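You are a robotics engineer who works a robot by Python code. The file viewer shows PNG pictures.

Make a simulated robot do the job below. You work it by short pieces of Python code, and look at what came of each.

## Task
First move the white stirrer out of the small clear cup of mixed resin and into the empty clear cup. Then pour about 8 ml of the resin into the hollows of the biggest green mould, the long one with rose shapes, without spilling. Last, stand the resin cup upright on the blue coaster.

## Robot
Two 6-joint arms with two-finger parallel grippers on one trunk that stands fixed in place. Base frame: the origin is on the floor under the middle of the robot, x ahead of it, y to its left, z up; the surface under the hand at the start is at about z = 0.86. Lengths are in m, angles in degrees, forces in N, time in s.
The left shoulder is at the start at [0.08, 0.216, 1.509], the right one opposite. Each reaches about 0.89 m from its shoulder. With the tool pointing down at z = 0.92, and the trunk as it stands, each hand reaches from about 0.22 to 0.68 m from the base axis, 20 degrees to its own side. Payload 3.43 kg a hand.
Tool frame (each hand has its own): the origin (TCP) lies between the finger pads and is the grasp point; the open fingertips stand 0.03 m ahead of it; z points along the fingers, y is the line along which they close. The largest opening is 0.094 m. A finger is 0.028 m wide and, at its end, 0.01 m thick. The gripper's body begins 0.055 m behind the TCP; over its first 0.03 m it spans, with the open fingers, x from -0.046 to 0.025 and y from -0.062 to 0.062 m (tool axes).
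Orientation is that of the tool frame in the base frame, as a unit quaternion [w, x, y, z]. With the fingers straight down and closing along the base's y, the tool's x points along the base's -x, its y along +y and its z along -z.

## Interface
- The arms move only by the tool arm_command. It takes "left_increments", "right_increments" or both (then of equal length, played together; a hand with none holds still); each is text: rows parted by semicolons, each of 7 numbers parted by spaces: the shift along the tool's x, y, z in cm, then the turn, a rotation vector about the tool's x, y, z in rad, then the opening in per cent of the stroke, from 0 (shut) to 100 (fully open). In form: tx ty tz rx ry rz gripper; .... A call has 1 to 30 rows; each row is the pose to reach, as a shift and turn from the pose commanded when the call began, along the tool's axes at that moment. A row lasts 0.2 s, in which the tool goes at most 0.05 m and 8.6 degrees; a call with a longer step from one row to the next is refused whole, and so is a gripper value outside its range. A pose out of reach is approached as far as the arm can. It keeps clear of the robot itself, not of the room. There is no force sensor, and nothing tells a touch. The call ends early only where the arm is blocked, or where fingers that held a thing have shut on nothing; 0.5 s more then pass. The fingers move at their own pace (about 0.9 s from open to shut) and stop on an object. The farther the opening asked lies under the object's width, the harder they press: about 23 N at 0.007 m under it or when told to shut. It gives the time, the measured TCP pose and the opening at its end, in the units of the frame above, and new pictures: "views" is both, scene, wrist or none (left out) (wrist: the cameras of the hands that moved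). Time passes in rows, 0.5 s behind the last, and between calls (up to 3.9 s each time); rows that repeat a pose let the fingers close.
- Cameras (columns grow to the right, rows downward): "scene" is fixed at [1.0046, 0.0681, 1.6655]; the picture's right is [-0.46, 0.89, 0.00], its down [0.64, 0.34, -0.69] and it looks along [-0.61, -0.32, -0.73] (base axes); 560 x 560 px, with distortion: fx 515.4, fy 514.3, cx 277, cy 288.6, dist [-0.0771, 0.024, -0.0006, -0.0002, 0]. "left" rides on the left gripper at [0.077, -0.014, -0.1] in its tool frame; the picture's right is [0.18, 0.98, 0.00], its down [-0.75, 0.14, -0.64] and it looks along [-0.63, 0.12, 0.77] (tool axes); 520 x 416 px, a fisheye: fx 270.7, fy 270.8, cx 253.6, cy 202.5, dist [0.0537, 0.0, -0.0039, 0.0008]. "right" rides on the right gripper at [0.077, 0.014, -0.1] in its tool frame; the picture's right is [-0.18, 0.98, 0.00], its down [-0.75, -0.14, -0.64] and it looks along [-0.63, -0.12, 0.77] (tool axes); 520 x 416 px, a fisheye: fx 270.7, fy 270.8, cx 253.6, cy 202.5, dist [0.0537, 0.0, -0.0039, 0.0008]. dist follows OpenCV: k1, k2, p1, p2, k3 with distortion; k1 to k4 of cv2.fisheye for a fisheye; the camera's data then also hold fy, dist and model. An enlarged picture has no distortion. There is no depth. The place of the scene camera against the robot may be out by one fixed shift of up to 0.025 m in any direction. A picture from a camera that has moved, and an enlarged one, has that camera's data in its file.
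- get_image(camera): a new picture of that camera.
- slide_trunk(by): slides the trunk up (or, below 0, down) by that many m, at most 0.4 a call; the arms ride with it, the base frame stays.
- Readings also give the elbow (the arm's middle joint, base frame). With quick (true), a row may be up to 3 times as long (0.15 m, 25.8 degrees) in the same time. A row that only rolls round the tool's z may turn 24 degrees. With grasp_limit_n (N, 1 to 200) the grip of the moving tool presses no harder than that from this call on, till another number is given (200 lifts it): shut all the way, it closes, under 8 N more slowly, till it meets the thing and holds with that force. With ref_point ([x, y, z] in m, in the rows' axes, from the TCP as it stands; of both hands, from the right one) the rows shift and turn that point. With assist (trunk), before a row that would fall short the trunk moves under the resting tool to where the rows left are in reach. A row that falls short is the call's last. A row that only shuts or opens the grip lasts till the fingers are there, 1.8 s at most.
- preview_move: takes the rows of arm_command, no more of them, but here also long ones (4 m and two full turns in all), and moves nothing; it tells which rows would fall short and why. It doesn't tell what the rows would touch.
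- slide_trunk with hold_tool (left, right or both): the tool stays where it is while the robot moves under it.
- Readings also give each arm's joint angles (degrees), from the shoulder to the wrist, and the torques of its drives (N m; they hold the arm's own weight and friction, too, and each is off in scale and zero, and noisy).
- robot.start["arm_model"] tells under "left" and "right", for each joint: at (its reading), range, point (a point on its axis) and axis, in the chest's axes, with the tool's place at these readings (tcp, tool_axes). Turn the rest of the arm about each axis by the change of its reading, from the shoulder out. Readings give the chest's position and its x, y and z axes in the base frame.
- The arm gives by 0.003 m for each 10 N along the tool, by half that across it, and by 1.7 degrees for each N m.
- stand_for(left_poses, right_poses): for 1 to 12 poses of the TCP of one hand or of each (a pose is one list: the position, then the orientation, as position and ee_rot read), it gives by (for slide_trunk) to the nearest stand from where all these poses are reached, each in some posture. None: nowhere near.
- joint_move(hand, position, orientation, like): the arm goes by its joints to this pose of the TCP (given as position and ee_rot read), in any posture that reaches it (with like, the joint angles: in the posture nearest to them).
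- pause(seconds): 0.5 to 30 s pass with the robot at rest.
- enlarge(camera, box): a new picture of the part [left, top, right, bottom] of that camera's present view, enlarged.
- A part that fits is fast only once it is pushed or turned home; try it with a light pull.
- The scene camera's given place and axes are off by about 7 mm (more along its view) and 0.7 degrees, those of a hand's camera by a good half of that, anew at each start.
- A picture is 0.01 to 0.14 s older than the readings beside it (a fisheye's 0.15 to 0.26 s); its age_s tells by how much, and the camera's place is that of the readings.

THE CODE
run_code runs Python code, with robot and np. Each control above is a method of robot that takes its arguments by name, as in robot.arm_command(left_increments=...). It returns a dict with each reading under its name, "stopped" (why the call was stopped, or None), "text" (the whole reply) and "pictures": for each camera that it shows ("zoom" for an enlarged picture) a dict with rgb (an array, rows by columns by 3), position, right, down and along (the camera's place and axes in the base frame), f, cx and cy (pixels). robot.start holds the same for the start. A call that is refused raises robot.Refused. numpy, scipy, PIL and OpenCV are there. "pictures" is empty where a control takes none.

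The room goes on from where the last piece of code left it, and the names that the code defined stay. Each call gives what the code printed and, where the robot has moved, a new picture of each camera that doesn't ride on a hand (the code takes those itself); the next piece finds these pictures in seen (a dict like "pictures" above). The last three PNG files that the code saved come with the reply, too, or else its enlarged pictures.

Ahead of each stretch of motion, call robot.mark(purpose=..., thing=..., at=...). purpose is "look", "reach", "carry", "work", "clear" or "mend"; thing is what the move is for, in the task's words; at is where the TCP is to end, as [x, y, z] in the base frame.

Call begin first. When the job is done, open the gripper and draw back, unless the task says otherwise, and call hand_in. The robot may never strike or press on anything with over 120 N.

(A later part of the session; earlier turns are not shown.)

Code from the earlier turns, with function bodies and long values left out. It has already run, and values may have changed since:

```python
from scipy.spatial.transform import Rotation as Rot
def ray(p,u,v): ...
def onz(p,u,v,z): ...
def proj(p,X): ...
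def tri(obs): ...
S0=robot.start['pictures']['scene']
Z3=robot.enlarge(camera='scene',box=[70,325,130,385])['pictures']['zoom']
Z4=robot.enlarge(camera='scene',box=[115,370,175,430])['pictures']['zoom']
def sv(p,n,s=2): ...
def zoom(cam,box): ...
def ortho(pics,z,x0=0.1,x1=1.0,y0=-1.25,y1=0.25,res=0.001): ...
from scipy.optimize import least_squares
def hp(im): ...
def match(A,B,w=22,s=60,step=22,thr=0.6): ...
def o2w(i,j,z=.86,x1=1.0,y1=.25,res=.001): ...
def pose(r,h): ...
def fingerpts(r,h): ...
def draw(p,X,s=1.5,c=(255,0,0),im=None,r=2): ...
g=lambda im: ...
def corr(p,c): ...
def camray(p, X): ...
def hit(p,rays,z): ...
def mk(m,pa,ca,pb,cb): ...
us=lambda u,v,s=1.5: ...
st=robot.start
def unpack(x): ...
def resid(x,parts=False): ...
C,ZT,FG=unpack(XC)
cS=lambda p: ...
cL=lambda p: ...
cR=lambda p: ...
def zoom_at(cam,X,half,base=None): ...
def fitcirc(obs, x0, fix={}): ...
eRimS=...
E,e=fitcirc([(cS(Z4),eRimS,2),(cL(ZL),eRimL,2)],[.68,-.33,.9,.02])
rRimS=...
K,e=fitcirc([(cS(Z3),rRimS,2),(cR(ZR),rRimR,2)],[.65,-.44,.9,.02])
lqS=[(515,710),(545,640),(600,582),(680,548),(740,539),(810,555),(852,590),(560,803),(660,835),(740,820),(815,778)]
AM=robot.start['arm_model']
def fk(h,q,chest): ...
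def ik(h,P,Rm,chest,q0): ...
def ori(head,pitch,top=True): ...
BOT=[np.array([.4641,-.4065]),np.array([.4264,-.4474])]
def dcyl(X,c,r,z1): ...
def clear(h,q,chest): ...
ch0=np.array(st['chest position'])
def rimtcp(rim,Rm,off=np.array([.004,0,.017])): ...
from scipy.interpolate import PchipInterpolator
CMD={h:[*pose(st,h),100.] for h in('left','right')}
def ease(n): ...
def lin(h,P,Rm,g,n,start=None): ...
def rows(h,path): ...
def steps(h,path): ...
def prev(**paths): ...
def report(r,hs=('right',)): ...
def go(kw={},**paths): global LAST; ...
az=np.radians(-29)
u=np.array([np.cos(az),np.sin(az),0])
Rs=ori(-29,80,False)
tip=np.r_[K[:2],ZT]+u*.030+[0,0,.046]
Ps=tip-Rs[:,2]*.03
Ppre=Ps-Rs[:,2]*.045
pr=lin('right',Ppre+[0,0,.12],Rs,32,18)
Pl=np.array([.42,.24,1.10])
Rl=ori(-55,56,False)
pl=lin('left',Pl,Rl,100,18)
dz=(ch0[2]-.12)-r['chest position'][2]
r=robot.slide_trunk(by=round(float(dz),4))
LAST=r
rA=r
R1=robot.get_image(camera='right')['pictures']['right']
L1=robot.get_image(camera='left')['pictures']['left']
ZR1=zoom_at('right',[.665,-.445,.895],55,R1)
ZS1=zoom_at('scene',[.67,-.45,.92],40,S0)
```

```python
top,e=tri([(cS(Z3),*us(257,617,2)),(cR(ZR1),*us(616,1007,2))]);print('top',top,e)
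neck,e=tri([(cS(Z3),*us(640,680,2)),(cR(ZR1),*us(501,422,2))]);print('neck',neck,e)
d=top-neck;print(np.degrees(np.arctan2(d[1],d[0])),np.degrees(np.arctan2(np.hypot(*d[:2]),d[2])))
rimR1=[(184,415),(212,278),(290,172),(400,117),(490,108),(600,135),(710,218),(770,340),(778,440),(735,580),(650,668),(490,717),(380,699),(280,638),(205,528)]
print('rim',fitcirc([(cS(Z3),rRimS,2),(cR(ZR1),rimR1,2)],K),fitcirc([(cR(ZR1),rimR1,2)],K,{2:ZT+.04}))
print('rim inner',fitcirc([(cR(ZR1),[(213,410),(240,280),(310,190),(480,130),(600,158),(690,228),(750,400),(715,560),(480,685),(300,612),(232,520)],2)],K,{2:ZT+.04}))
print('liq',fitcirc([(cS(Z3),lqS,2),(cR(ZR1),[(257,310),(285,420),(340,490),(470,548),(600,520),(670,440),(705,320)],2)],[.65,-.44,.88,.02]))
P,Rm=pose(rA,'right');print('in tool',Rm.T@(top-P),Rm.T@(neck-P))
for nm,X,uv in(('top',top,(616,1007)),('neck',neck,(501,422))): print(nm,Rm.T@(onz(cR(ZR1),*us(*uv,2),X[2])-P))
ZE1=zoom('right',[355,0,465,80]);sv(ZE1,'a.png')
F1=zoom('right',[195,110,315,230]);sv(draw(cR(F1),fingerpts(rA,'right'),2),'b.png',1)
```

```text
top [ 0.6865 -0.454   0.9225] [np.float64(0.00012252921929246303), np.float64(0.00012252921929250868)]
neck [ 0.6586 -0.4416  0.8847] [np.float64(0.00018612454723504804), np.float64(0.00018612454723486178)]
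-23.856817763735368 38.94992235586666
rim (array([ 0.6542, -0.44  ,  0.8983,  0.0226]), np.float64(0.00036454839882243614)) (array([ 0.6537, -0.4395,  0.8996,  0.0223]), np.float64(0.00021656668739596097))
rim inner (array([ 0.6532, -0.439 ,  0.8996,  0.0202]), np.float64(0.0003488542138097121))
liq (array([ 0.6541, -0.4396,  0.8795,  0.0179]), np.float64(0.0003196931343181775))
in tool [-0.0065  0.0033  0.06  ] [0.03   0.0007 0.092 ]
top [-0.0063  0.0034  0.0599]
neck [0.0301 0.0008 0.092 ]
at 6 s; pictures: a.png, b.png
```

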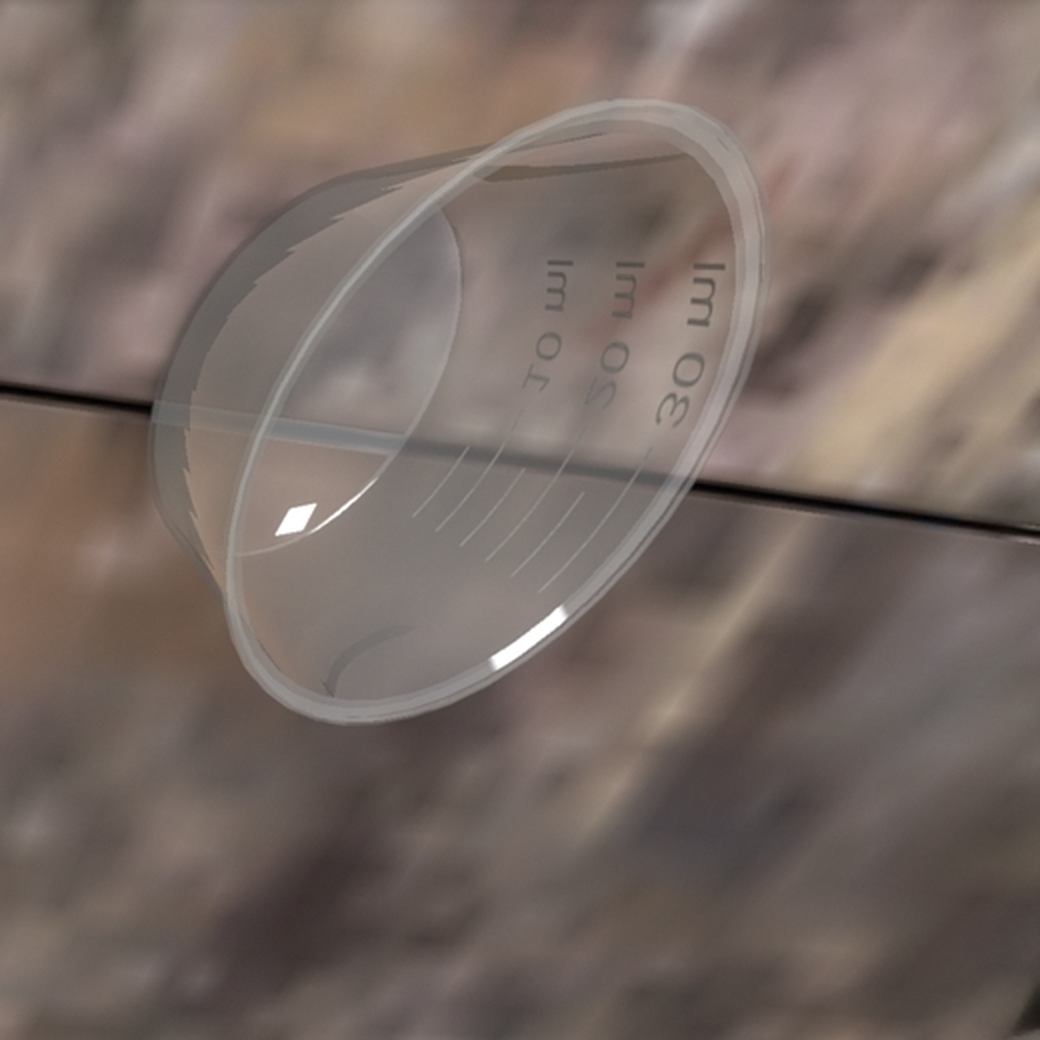

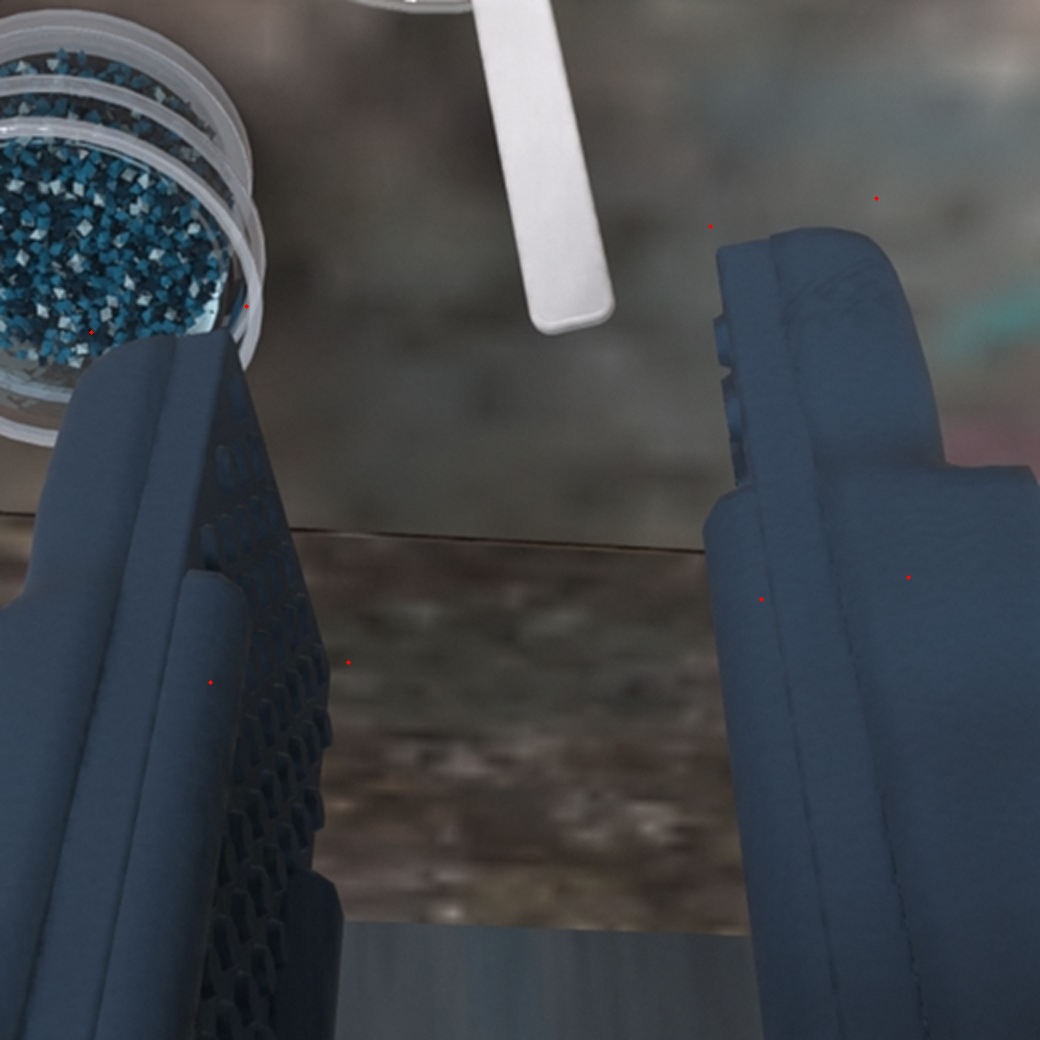

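```python
eR1=[(225,570),(250,425),(330,290),(430,185),(530,120),(630,98),(720,125),(769,260),(745,395),(680,520),(570,635),(460,703),(350,727),(265,695)]
E2,e=fitcirc([(cS(Z4),eRimS,2),(cR(ZE1),eR1,2)],E);print(E2,e)
K=np.array([.6541,-.4397,.899,.0225])
az=np.radians(-24);u=np.array([np.cos(az),np.sin(az),0])
Rs=ori(-24,80,False);tip=np.r_[top[:2],ZT+.046]-u*.0055;Ps=tip-Rs[:,2]*.03
err=pose(LAST,'right')[0]-CMD['right'][0]
print(Ps,Rs.T@(top-Ps))
robot.mark(purpose='reach',thing='white stirrer',at=Ps.round(4).tolist())
r=go(right=lin('right',Ps-err,Rs,22,7))
P,Rm=pose(r,'right');print('in tool',Rm.T@(top-P),Rm.T@(neck-P))
ZR2=zoom('right',[185,60,325,200]);sv(ZR2,'a.png')
ZS2=zoom_at('scene',[.67,-.45,.92],40,S0);sv(ZS2,'b.png',1.5)
```

```text
[ 0.6828 -0.329   0.8982  0.0226] 0.0009719303769623842
[ 0.6767 -0.4496  0.9352] [-0.0084  0.      0.0143]
t 8.1 right [ 0.6778 -0.4517  0.9364] err mm [ 2.1 -3.1  2.3] deg [ 0.01 -0.09 -0.22] open 0.0209 [21.3, 46.4, 0.0, 45.3, -0.5, -81.7, 2.9] chest 1.388 stopped None
in tool [-0.0063  0.0015  0.0152] [0.0304 0.0012 0.0471]
at 8 s; pictures: scene, a.png, b.png
```

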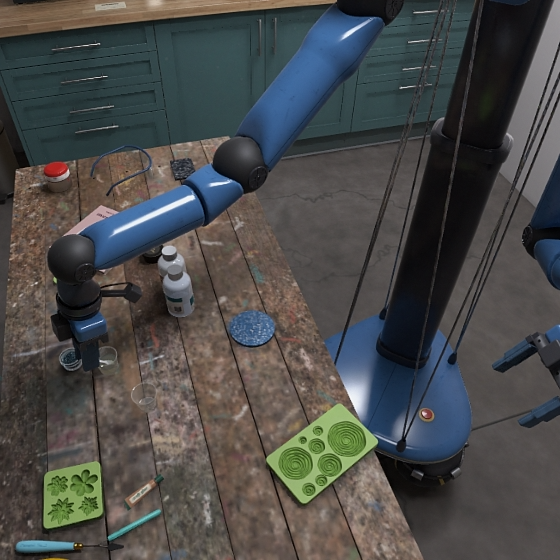

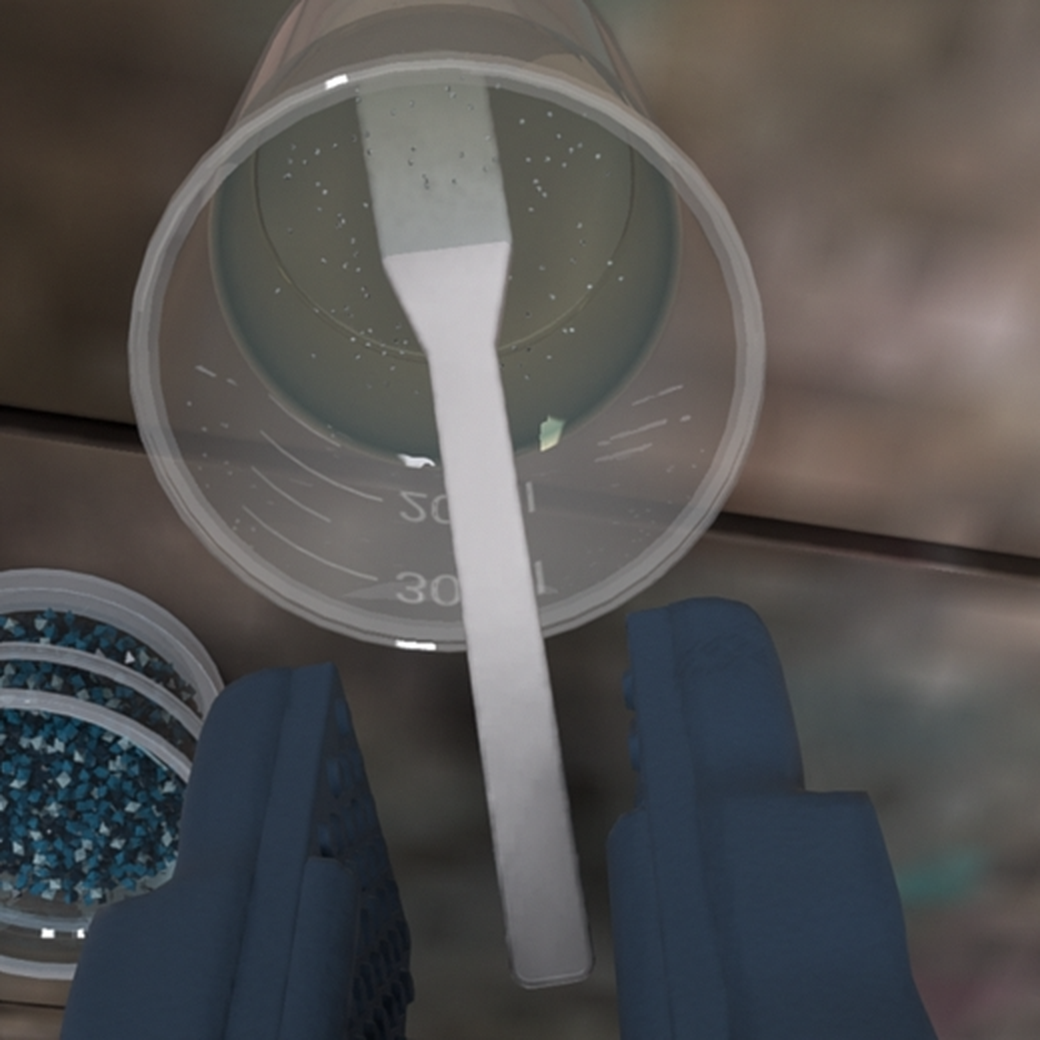

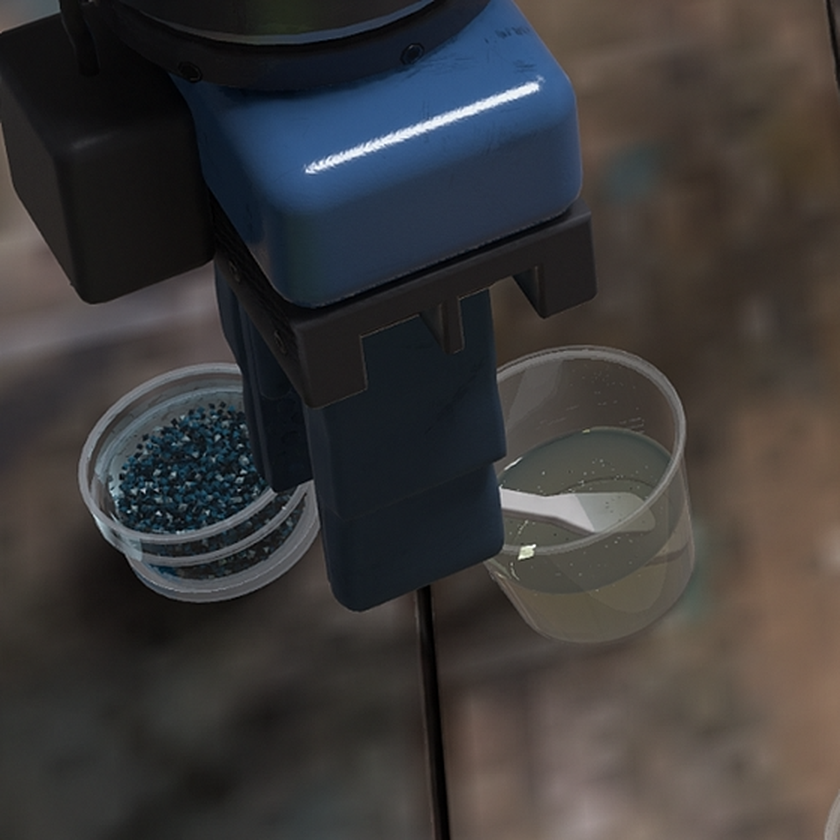

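```python
Pc,Rc,_=CMD['right']
Pg=Pc+Rc@[.0012,.0012,.0015]
path=[(Pc+(Pg-Pc)*.6,Rc,19),(Pg,Rc,15),(Pg,Rc,0)]
r=go(dict(grasp_limit_n=10),right=path);rG=r
ZR3=zoom('right',[185,45,335,195]);sv(ZR3,'a.png')
ZS3=zoom_at('scene',[.67,-.45,.92],40,S0);sv(ZS3,'b.png',1.5)
```

```text
t 10.2 right [ 0.6767 -0.4485  0.9356] err mm [ 1.4 -1.3  3.2] deg [-0.07  0.04 -0.23] open 0.0058 [21.2, 46.2, 0.0, 45.5, -0.6, -81.8, 3.0] chest 1.388 stopped None
at 12 s; pictures: scene, a.png, b.png
```

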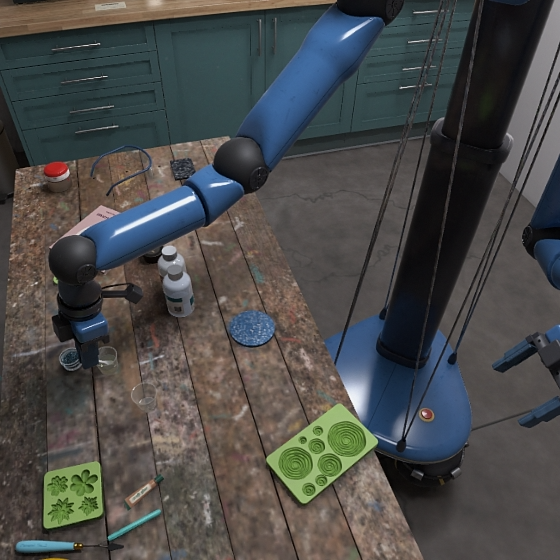

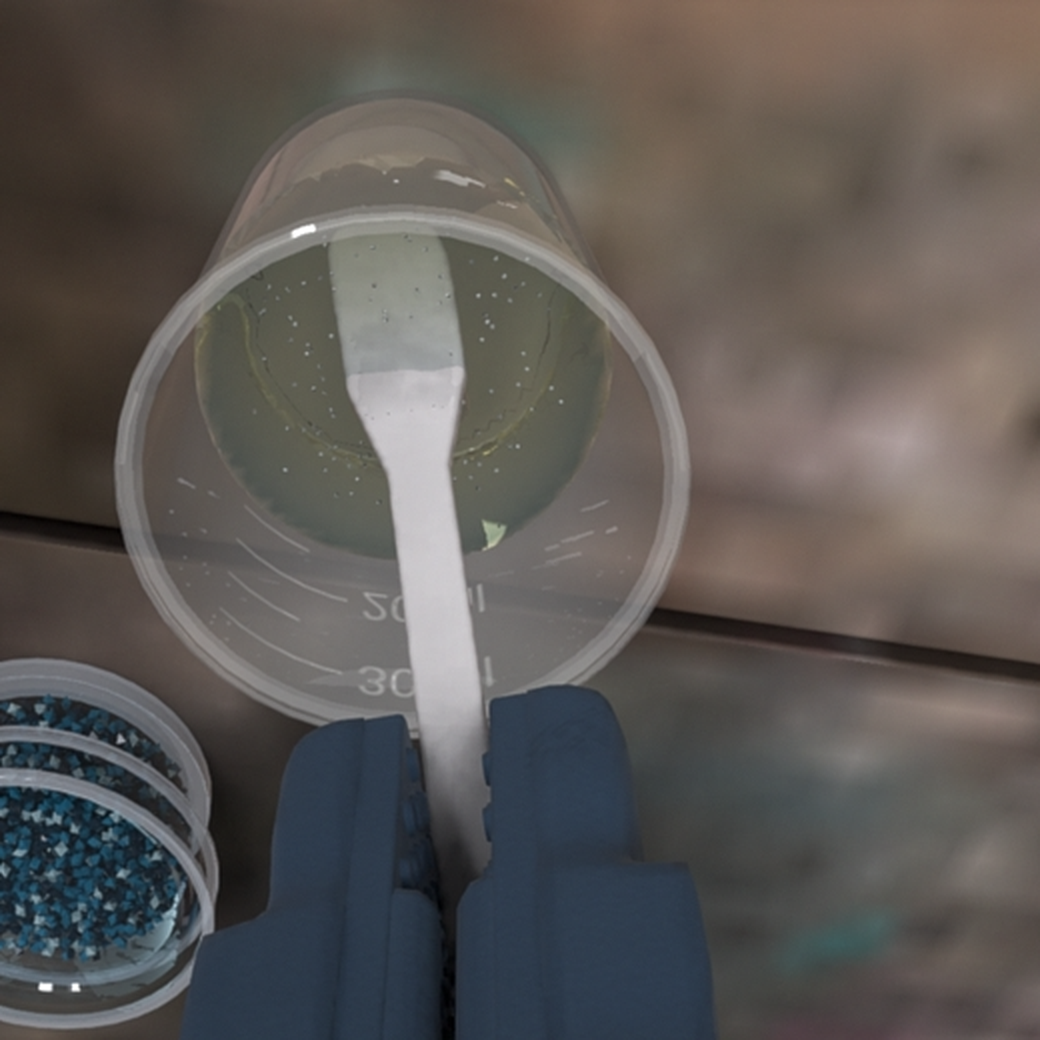

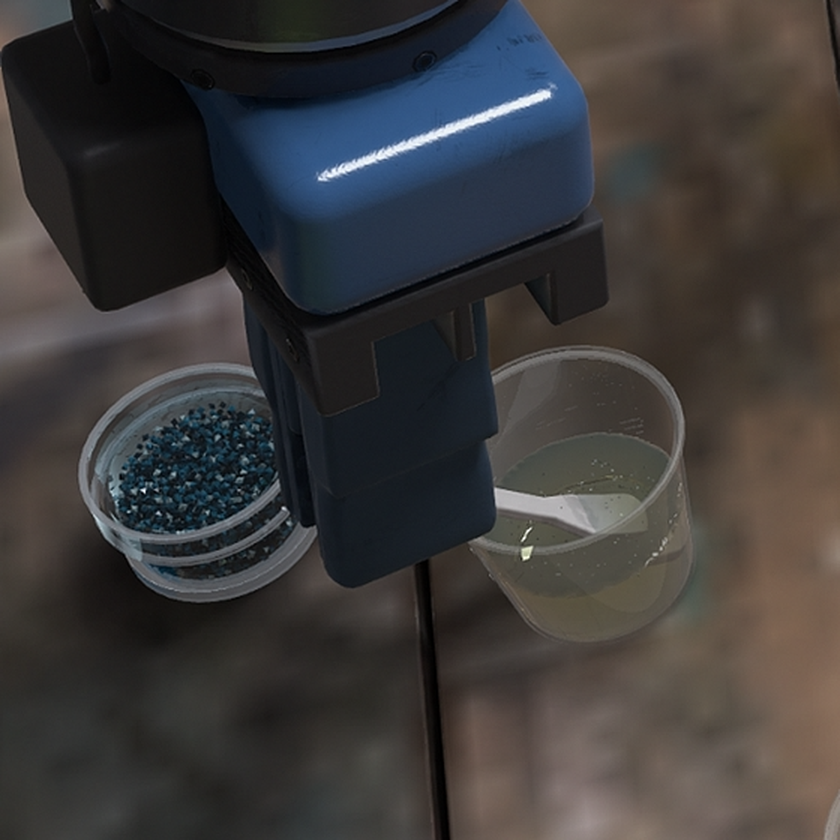

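```python
Pup=Pg+u*.009+[0,0,.052]
robot.mark(purpose='carry',thing='white stirrer',at=(Pg+np.r_[E2[:2]-K[:2],0.003]).round(4).tolist())
r=go(right=lin('right',Pup,Rc,0,14))
ZR4=zoom('right',[175,10,335,170]);sv(ZR4,'a.png')
ZS4=zoom_at('scene',[.66,-.44,.91],40,S0);sv(ZS4,'b.png',1.5)
L2=robot.get_image(camera='left')['pictures']['left'];sv(g(zoom_at('left',[.66,-.44,.91],25,L2)['rgb']),'c.png',1.2)
```

```text
t 15.0 right [ 0.6838 -0.4536  0.986 ] err mm [ 0.3 -2.8  1.6] deg [-0.07  0.04 -0.23] open 0.0059 [21.3, 48.0, 0.0, 51.0, -0.6, -89.1, 2.8] chest 1.388 stopped None
at 19 s; pictures: scene, a.png, b.png, c.png
```

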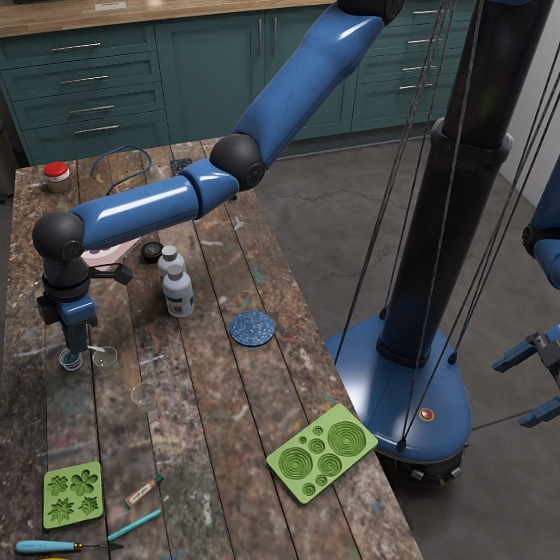

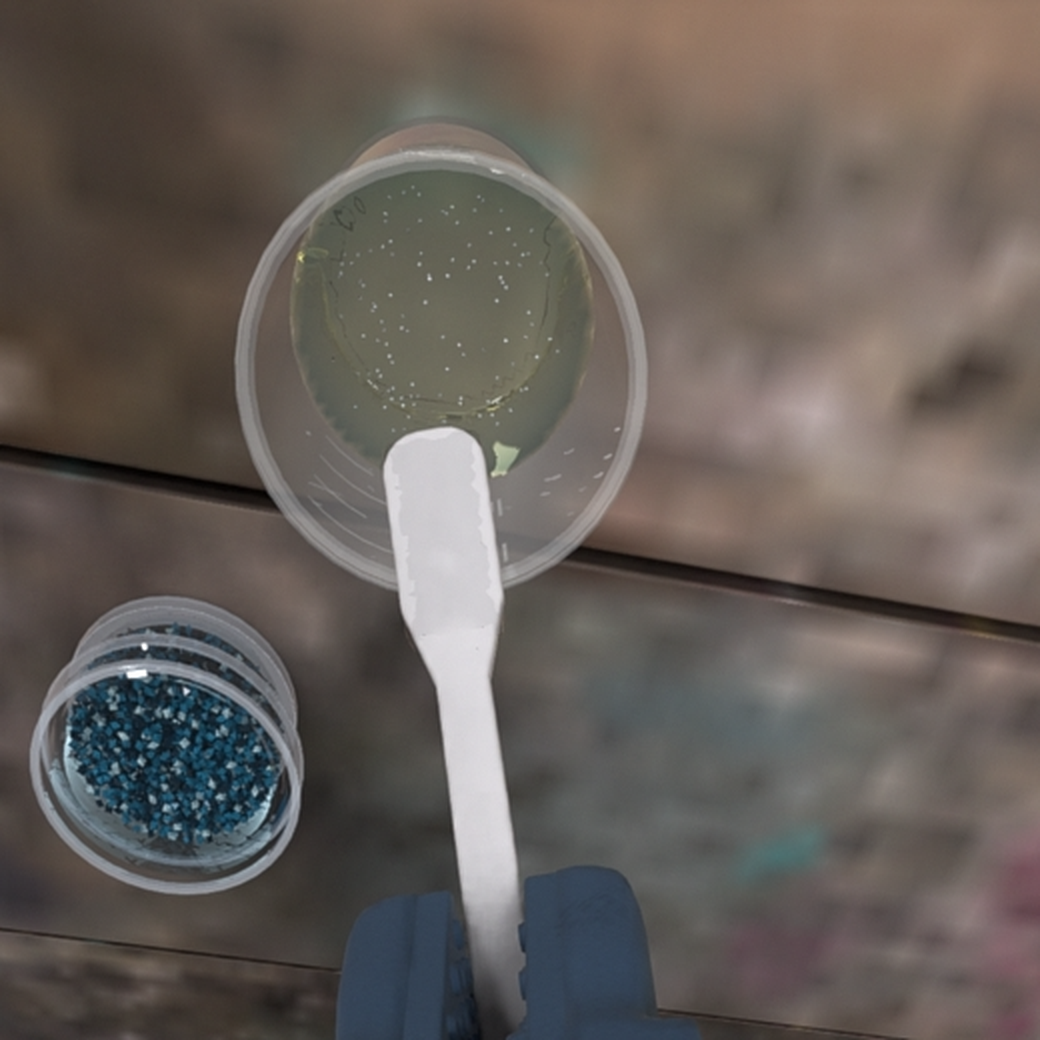

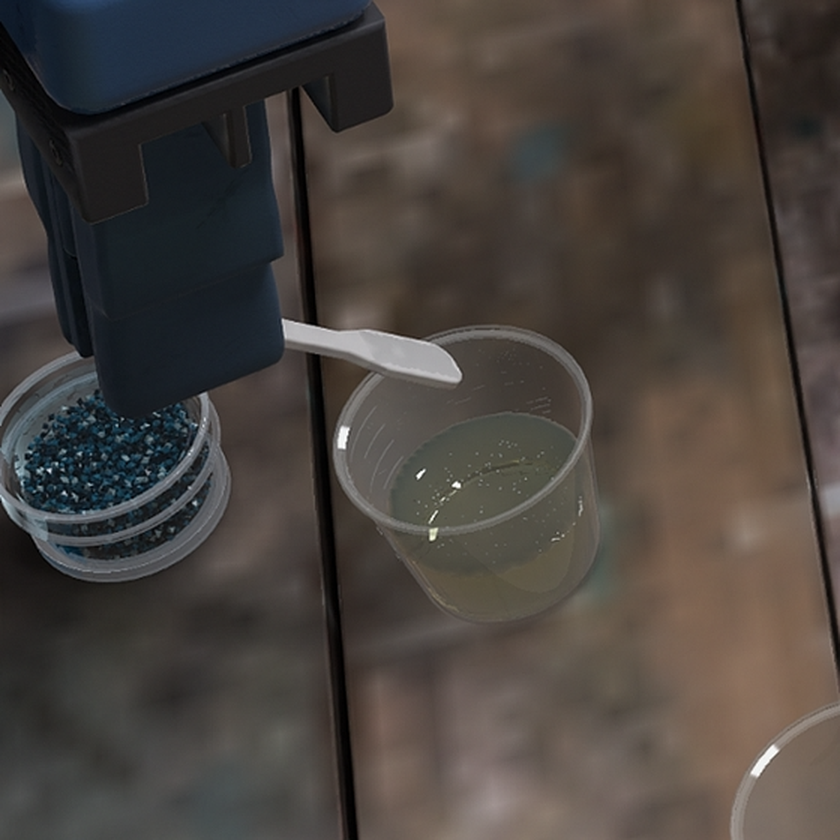

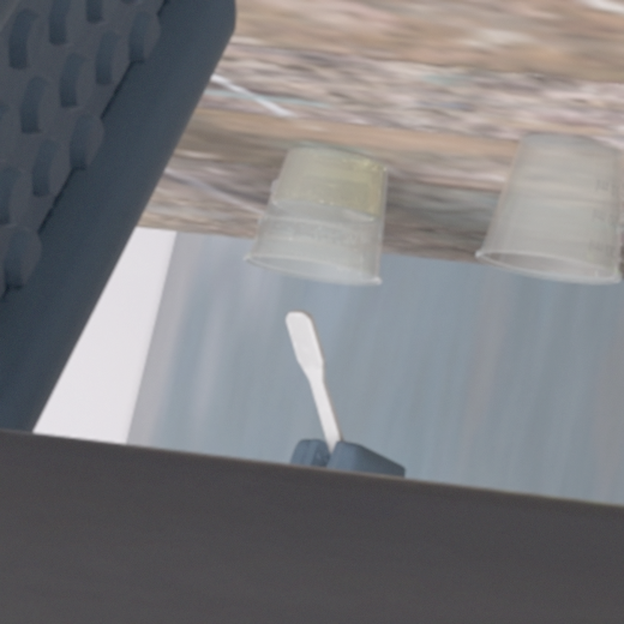

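```python
tp,e=tri([(cS(ZS4),*us(455,370,1.5)),(cR(ZR4),*us(432,430,2))]);Pm=pose(LAST,'right')[0];Pgm=pose(rG,'right')[0]
print('tip',tp,e,'tip at grasp rel cup',tp-Pm+Pgm-np.r_[K[:2],ZT])
def spline(h,keys,n):
    # keys: list of (s,P,R,g), s in (0,1]; flowing path with eased ends
    P0,R0_,g0=CMD[h];ss=np.r_[0,[k[0] for k in keys]]
    Y=np.array([np.r_[P0,0,0,0,g0]]+[np.r_[k[1],Rot.from_matrix(k[2]@R0_.T).as_rotvec(),k[3]] for k in keys])
    f=PchipInterpolator(np.r_[-1,ss,2],np.vstack([Y[0],Y,Y[-1]]))
    return [(y[:3],Rot.from_rotvec(y[3:6]).as_matrix()@R0_,float(np.clip(y[6],0,100))) for y in f(np.arange(1,n+1)/n)]
D=np.r_[E2[:2]-K[:2],0]
assert abs((tp-Pm+Pgm)[2]-ZT-.003)<.003
path=spline('right',[(.5,Pup+D+[0,0,.001],Rc,0),(1,Pg+D+u*.002+[0,0,.010],Rc,0)],20)
r=go(right=path)
print('rel to same place in the empty cup',(pose(r,'right')[0]-Pgm-D)*1000)
ZR5=zoom('right',[185,45,335,195]);sv(ZR5,'a.png')
ZS5=zoom_at('scene',E2[:3],40,S0);sv(ZS5,'b.png',1.5)
```

```text
tip [ 0.6524 -0.439   0.9144] [np.float64(0.0002582129386824703), np.float64(0.0002582129386824453)] tip at grasp rel cup [-0.0088  0.0058  0.0044]
t 27.5 right [ 0.7073 -0.3399  0.9438] err mm [ 1.4 -2.6  1.4] deg [-0.08  0.04 -0.12] open 0.0059 [10.4, 46.0, 0.0, 47.5, -2.4, -83.9, 13.8] chest 1.388 stopped None
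rel to same place in the empty cup [ 1.8565 -2.0586  8.2   ]
at 30 s; pictures: scene, a.png, b.png
```

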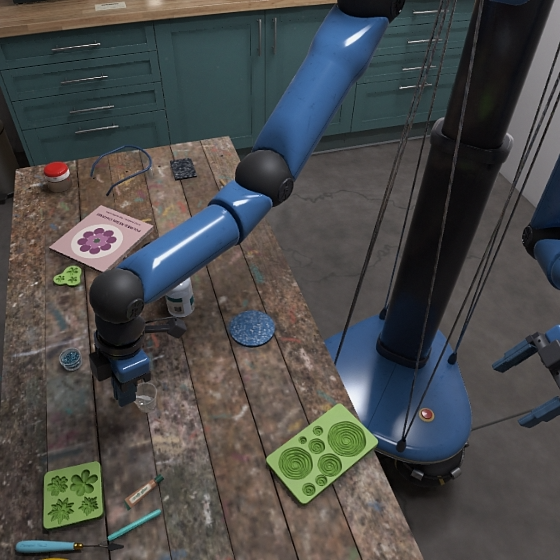

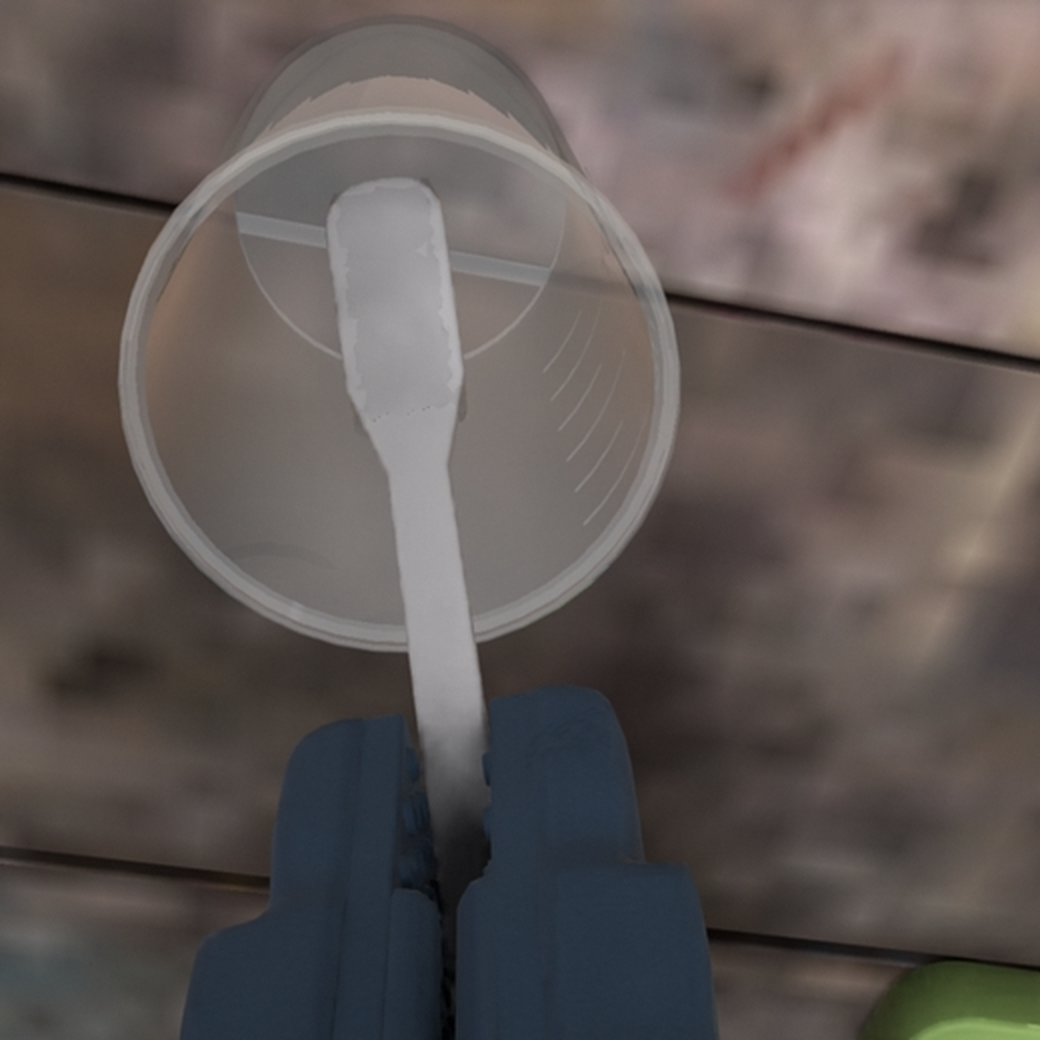

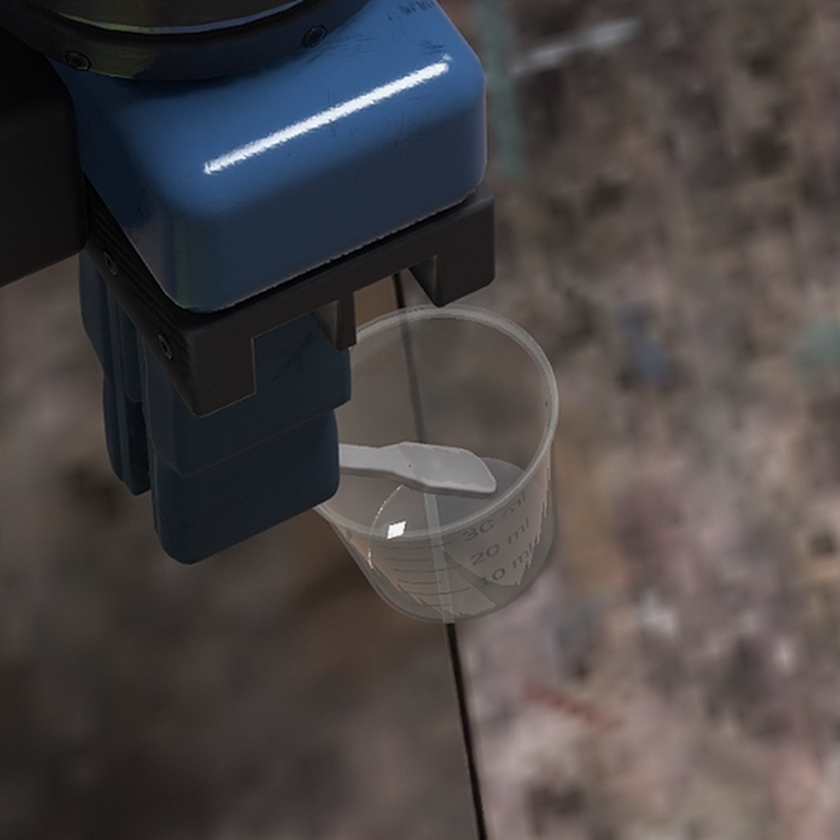

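```python
Pd=CMD['right'][0]+np.array([-.0015,.001,-.0072])
path=lin('right',Pd,Rc,0,4)+[(Pd,Rc,0),(Pd,Rc,28)]
r=go(right=path)
print('rel',(pose(r,'right')[0]-Pgm-D)*1000)
ZR6=zoom('right',[185,45,345,205]);sv(ZR6,'a.png',1.5)
ZS6=zoom_at('scene',E2[:3],40,S0);sv(ZS6,'b.png',1.5)
```

```text
t 35.8 right [ 0.7062 -0.3388  0.9369] err mm [ 1.8 -2.5  1.7] deg [-0.08  0.04 -0.12] open 0.0269 [10.4, 45.7, 0.0, 46.8, -2.5, -82.8, 13.9] chest 1.388 stopped None
rel [ 0.7565 -0.9586  1.3   ]
at 38 s; pictures: scene, a.png, b.png
```

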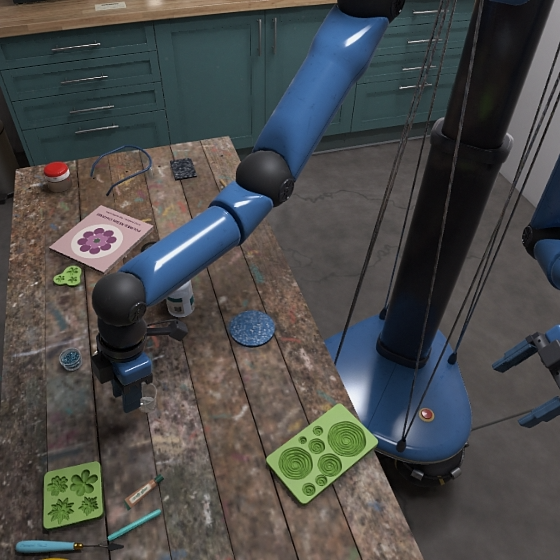

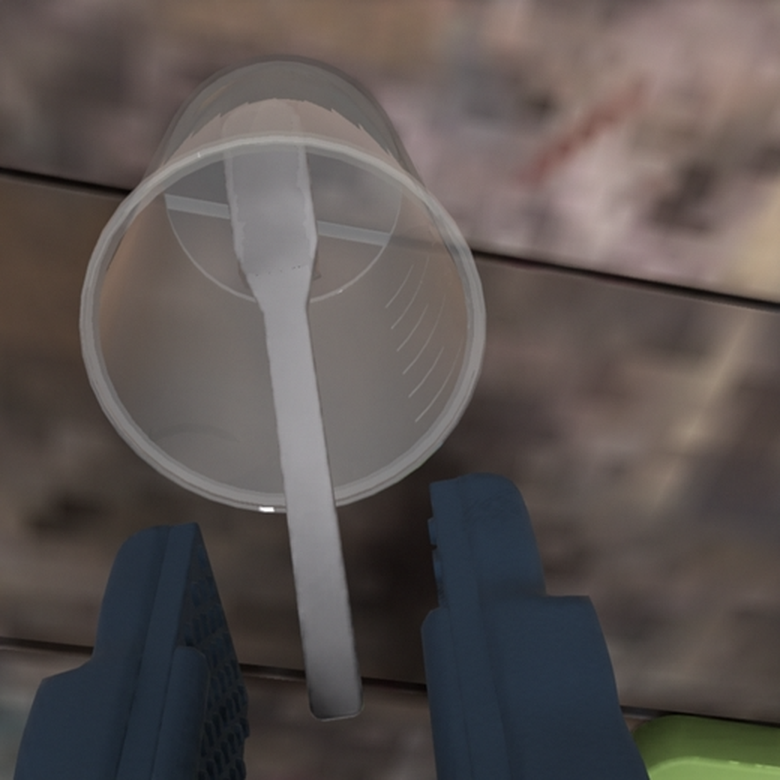

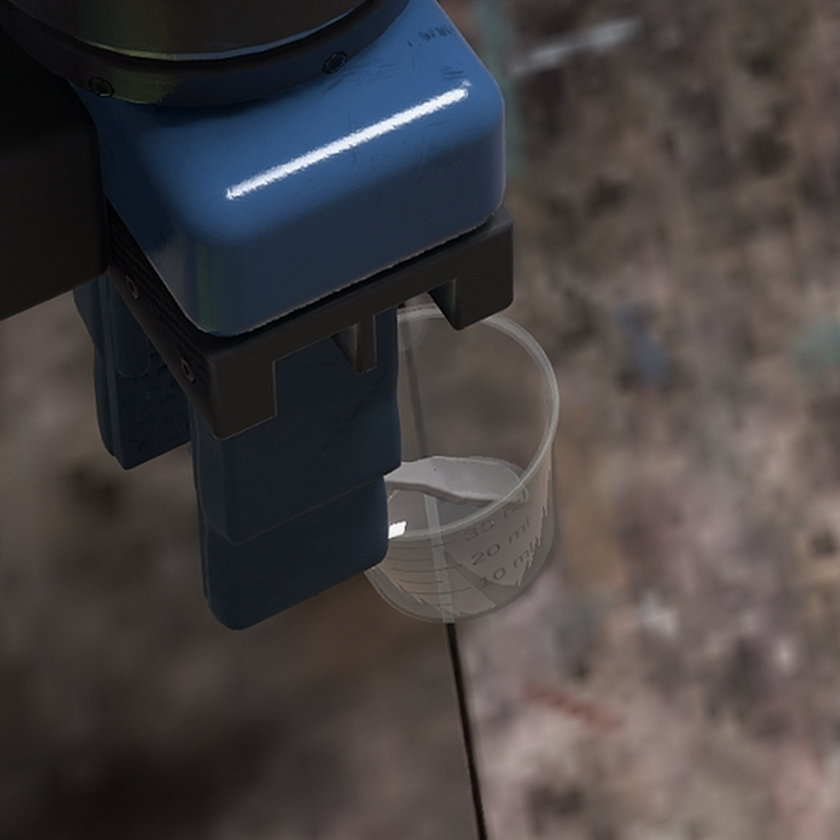

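```python
print('inner floor',fitcirc([(cR(ZR5),[(238,225),(255,285),(295,335),(335,356),(470,357),(520,322),(550,275),(565,225)],2),(cS(Z4),[(460,610),(500,552),(560,512),(635,498),(700,510),(722,522)],2)],[.683,-.329,.861,.015]))
print('inner rim',fitcirc([(cR(ZR5),[(146,370),(185,240),(270,162),(395,135),(520,165),(612,250),(653,380),(625,500),(530,595),(390,624),(270,590),(180,500)],2)],E2,{2:.8985}),
 'outer',fitcirc([(cR(ZR5),[(119,370),(160,225),(255,143),(395,111),(530,142),(635,232),(681,380),(650,512),(545,617),(390,652),(255,615),(155,515)],2),(cS(Z4),eRimS,2)],E2))
# volume model in mm: floor at 0, rim at HC
HC,RB,RT_=37.8,15.3,20.5
gx=np.arange(-21,21.01,.35);gz=np.arange(.175,HC,.35)
GX,GY,GZ=np.meshgrid(gx,gx,gz,indexing='ij');ins=np.hypot(GX,GY)<RB+(RT_-RB)*GZ/HC
VX,VY,VZ=GX[ins],GY[ins],GZ[ins];dv=.35**3/1000
def vol(a,head=0):
    a=np.radians(a);return ((VZ-HC)*np.cos(a)-(VX-RT_)*np.sin(a)<head).sum()*dv
print('full',vol(0),[(h,round((VZ<h).sum()*dv,1)) for h in(9,10,11,12,17,18,19,20)])
for a in range(40,85,5): print(a,[round(vol(a,h),1) for h in(0,1,2,3,4)])
OFF=np.array([.0015,-.002,.0017])  # measured minus my commanded
ch=np.array(LAST['chest position'])
HD,PIT=40,38;GOFF=np.array([.005,0,.016])
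Rk=ori(HD,PIT);Pk=rimtcp([K[0],K[1],.8982],Rk,GOFF)
Pkp=Pk-Rk[:,2]*.05+[0,0,.008]
P0=CMD['right'][0]
def mid(Ra,Rb,s): return Rot.from_rotvec(Rot.from_matrix(Rb@Ra.T).as_rotvec()*s).as_matrix()@Ra
path=spline('right',[(.16,P0+[0,0,.04],Rc,28),(.55,np.array([.645,-.435,1.0]),mid(Rc,Rk,.52),55),(1,Pkp-OFF,Rk,68)],30)
q=np.array(LAST['right_joint angles'])
for i,(P,Rm,gg) in enumerate(path):
    q,e=ik('right',P,Rm,ch,q)
    if i%3==2: print(i,P,q.round(),round(e,4),round(clear('right',q,ch),3),'low tip',round(min((P+Rm@[x,y,.03])[2] for x in(-.014,.014) for y in(-.04,.04)),3))
q,e=ik('right',Pk,Rk,ch,q);print(Pk,q.round(),e,clear('right',q,ch))
prev(right=path)
```

```text
inner floor (array([ 0.6825, -0.3292,  0.86  ,  0.0156]), np.float64(0.00028163390064313634))
inner rim (array([ 0.6816, -0.3286,  0.8985,  0.0202]), np.float64(0.00020671841900864532)) outer (array([ 0.6825, -0.3291,  0.8978,  0.0225]), np.float64(0.0005879915276039982))
full 38.31344299999999 [(9, np.float64(7.3)), (10, np.float64(8.2)), (11, np.float64(8.8)), (12, np.float64(9.7)), (17, np.float64(14.7)), (18, np.float64(15.3)), (19, np.float64(16.4)), (20, np.float64(17.5))]
40 [np.float64(19.0), np.float64(20.4), np.float64(21.8), np.float64(23.2), np.float64(24.5)]
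45 [np.float64(15.9), np.float64(17.3), np.float64(19.1), np.float64(20.5), np.float64(21.8)]
50 [np.float64(12.8), np.float64(14.2), np.float64(15.7), np.float64(17.2), np.float64(18.6)]
55 [np.float64(9.7), np.float64(11.0), np.float64(12.4), np.float64(13.9), np.float64(15.3)]
60 [np.float64(7.0), np.float64(8.2), np.float64(9.5), np.float64(10.8), np.float64(12.2)]
65 [np.float64(4.7), np.float64(5.7), np.float64(6.9), np.float64(8.1), np.float64(9.4)]
70 [np.float64(2.8), np.float64(3.7), np.float64(4.7), np.float64(5.8), np.float64(6.9)]
75 [np.float64(1.2), np.float64(2.0), np.float64(2.8), np.float64(3.8), np.float64(4.8)]
80 [np.float64(0.2), np.float64(0.7), np.float64(1.4), np.float64(2.1), np.float64(3.0)]
2 [ 0.7044 -0.3363  0.96  ] [ 10.  45.   0.  52.  -2. -88.  14.] 0.0 0.167 low tip 0.928
5 [ 0.703  -0.3388  0.9795] [ 11.  45.   0.  55.  -2. -91.  14.] 0.0 0.173 low tip 0.947
8 [ 0.6902 -0.3612  0.9889] [ 15.  46.   0.  56.   4. -95.  22.] 0.0 0.154 low tip 0.953
11 [ 0.6704 -0.3951  0.9958] [ 22.  46.   0.  56.  14. -99.  35.] 0.0 0.129 low tip 0.956
14 [ 0.6516 -0.4257  0.9995] [  28.   45.    0.   56.   25. -100.   50.] 0.0 0.112 low tip 0.956
17 [ 0.6397 -0.4414  0.998 ] [ 32.  43.   0.  57.  32. -99.  62.] 0.0 0.103 low tip 0.955
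20 [ 0.6292 -0.4534  0.9848] [ 36.  41.   0.  57.  40. -96.  74.] 0.0 0.089 low tip 0.944
23 [ 0.6197 -0.4636  0.9657] [ 39.  37.   0.  58.  46. -90.  85.] 0.0 0.068 low tip 0.929
26 [ 0.613  -0.4705  0.9486] [ 41.  34.   0.  58.  50. -86.  92.] 0.0 0.053 low tip 0.917
29 [ 0.6104 -0.4731  0.9412] [ 42.  33.   0.  57.  52. -84.  95.] 0.0 0.048 low tip 0.912
[ 0.6421 -0.4498  0.9041] [ 38.  37.   0.  43.  53. -74.  90.] 9.711655228185923e-12 0.04623456944152943
right 30 rows, max step (np.float64(0.013692254979814189), np.float64(7.4625562885970025))
every row is in reach
at 43 s; pictures: scene
```

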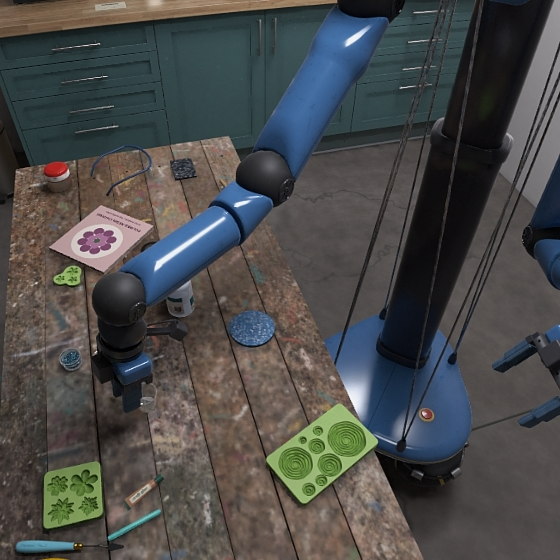

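```python
robot.mark(purpose='reach',thing='small clear cup of mixed resin',at=Pk.round(4).tolist())
r=go(right=path)
R7=robot.get_image(camera='right')['pictures']['right'];sv(R7,'a.png',1.5)
ZR7=zoom_at('right',[K[0],K[1],.885],60,R7);sv(ZR7,'b.png',2)
ZS7=zoom('scene',[50,315,180,425]);sv(ZS7,'c.png',2)
```

```text
t 50.1 right [ 0.612  -0.4753  0.9408] err mm [ 1.6 -2.2 -0.4] deg [ 0.07  0.04 -0.15] open 0.0621 [41.7, 32.8, 0.0, 57.4, 51.6, -83.5, 95.6] chest 1.388 stopped None
at 53 s; pictures: scene, a.png, b.png, c.png
```

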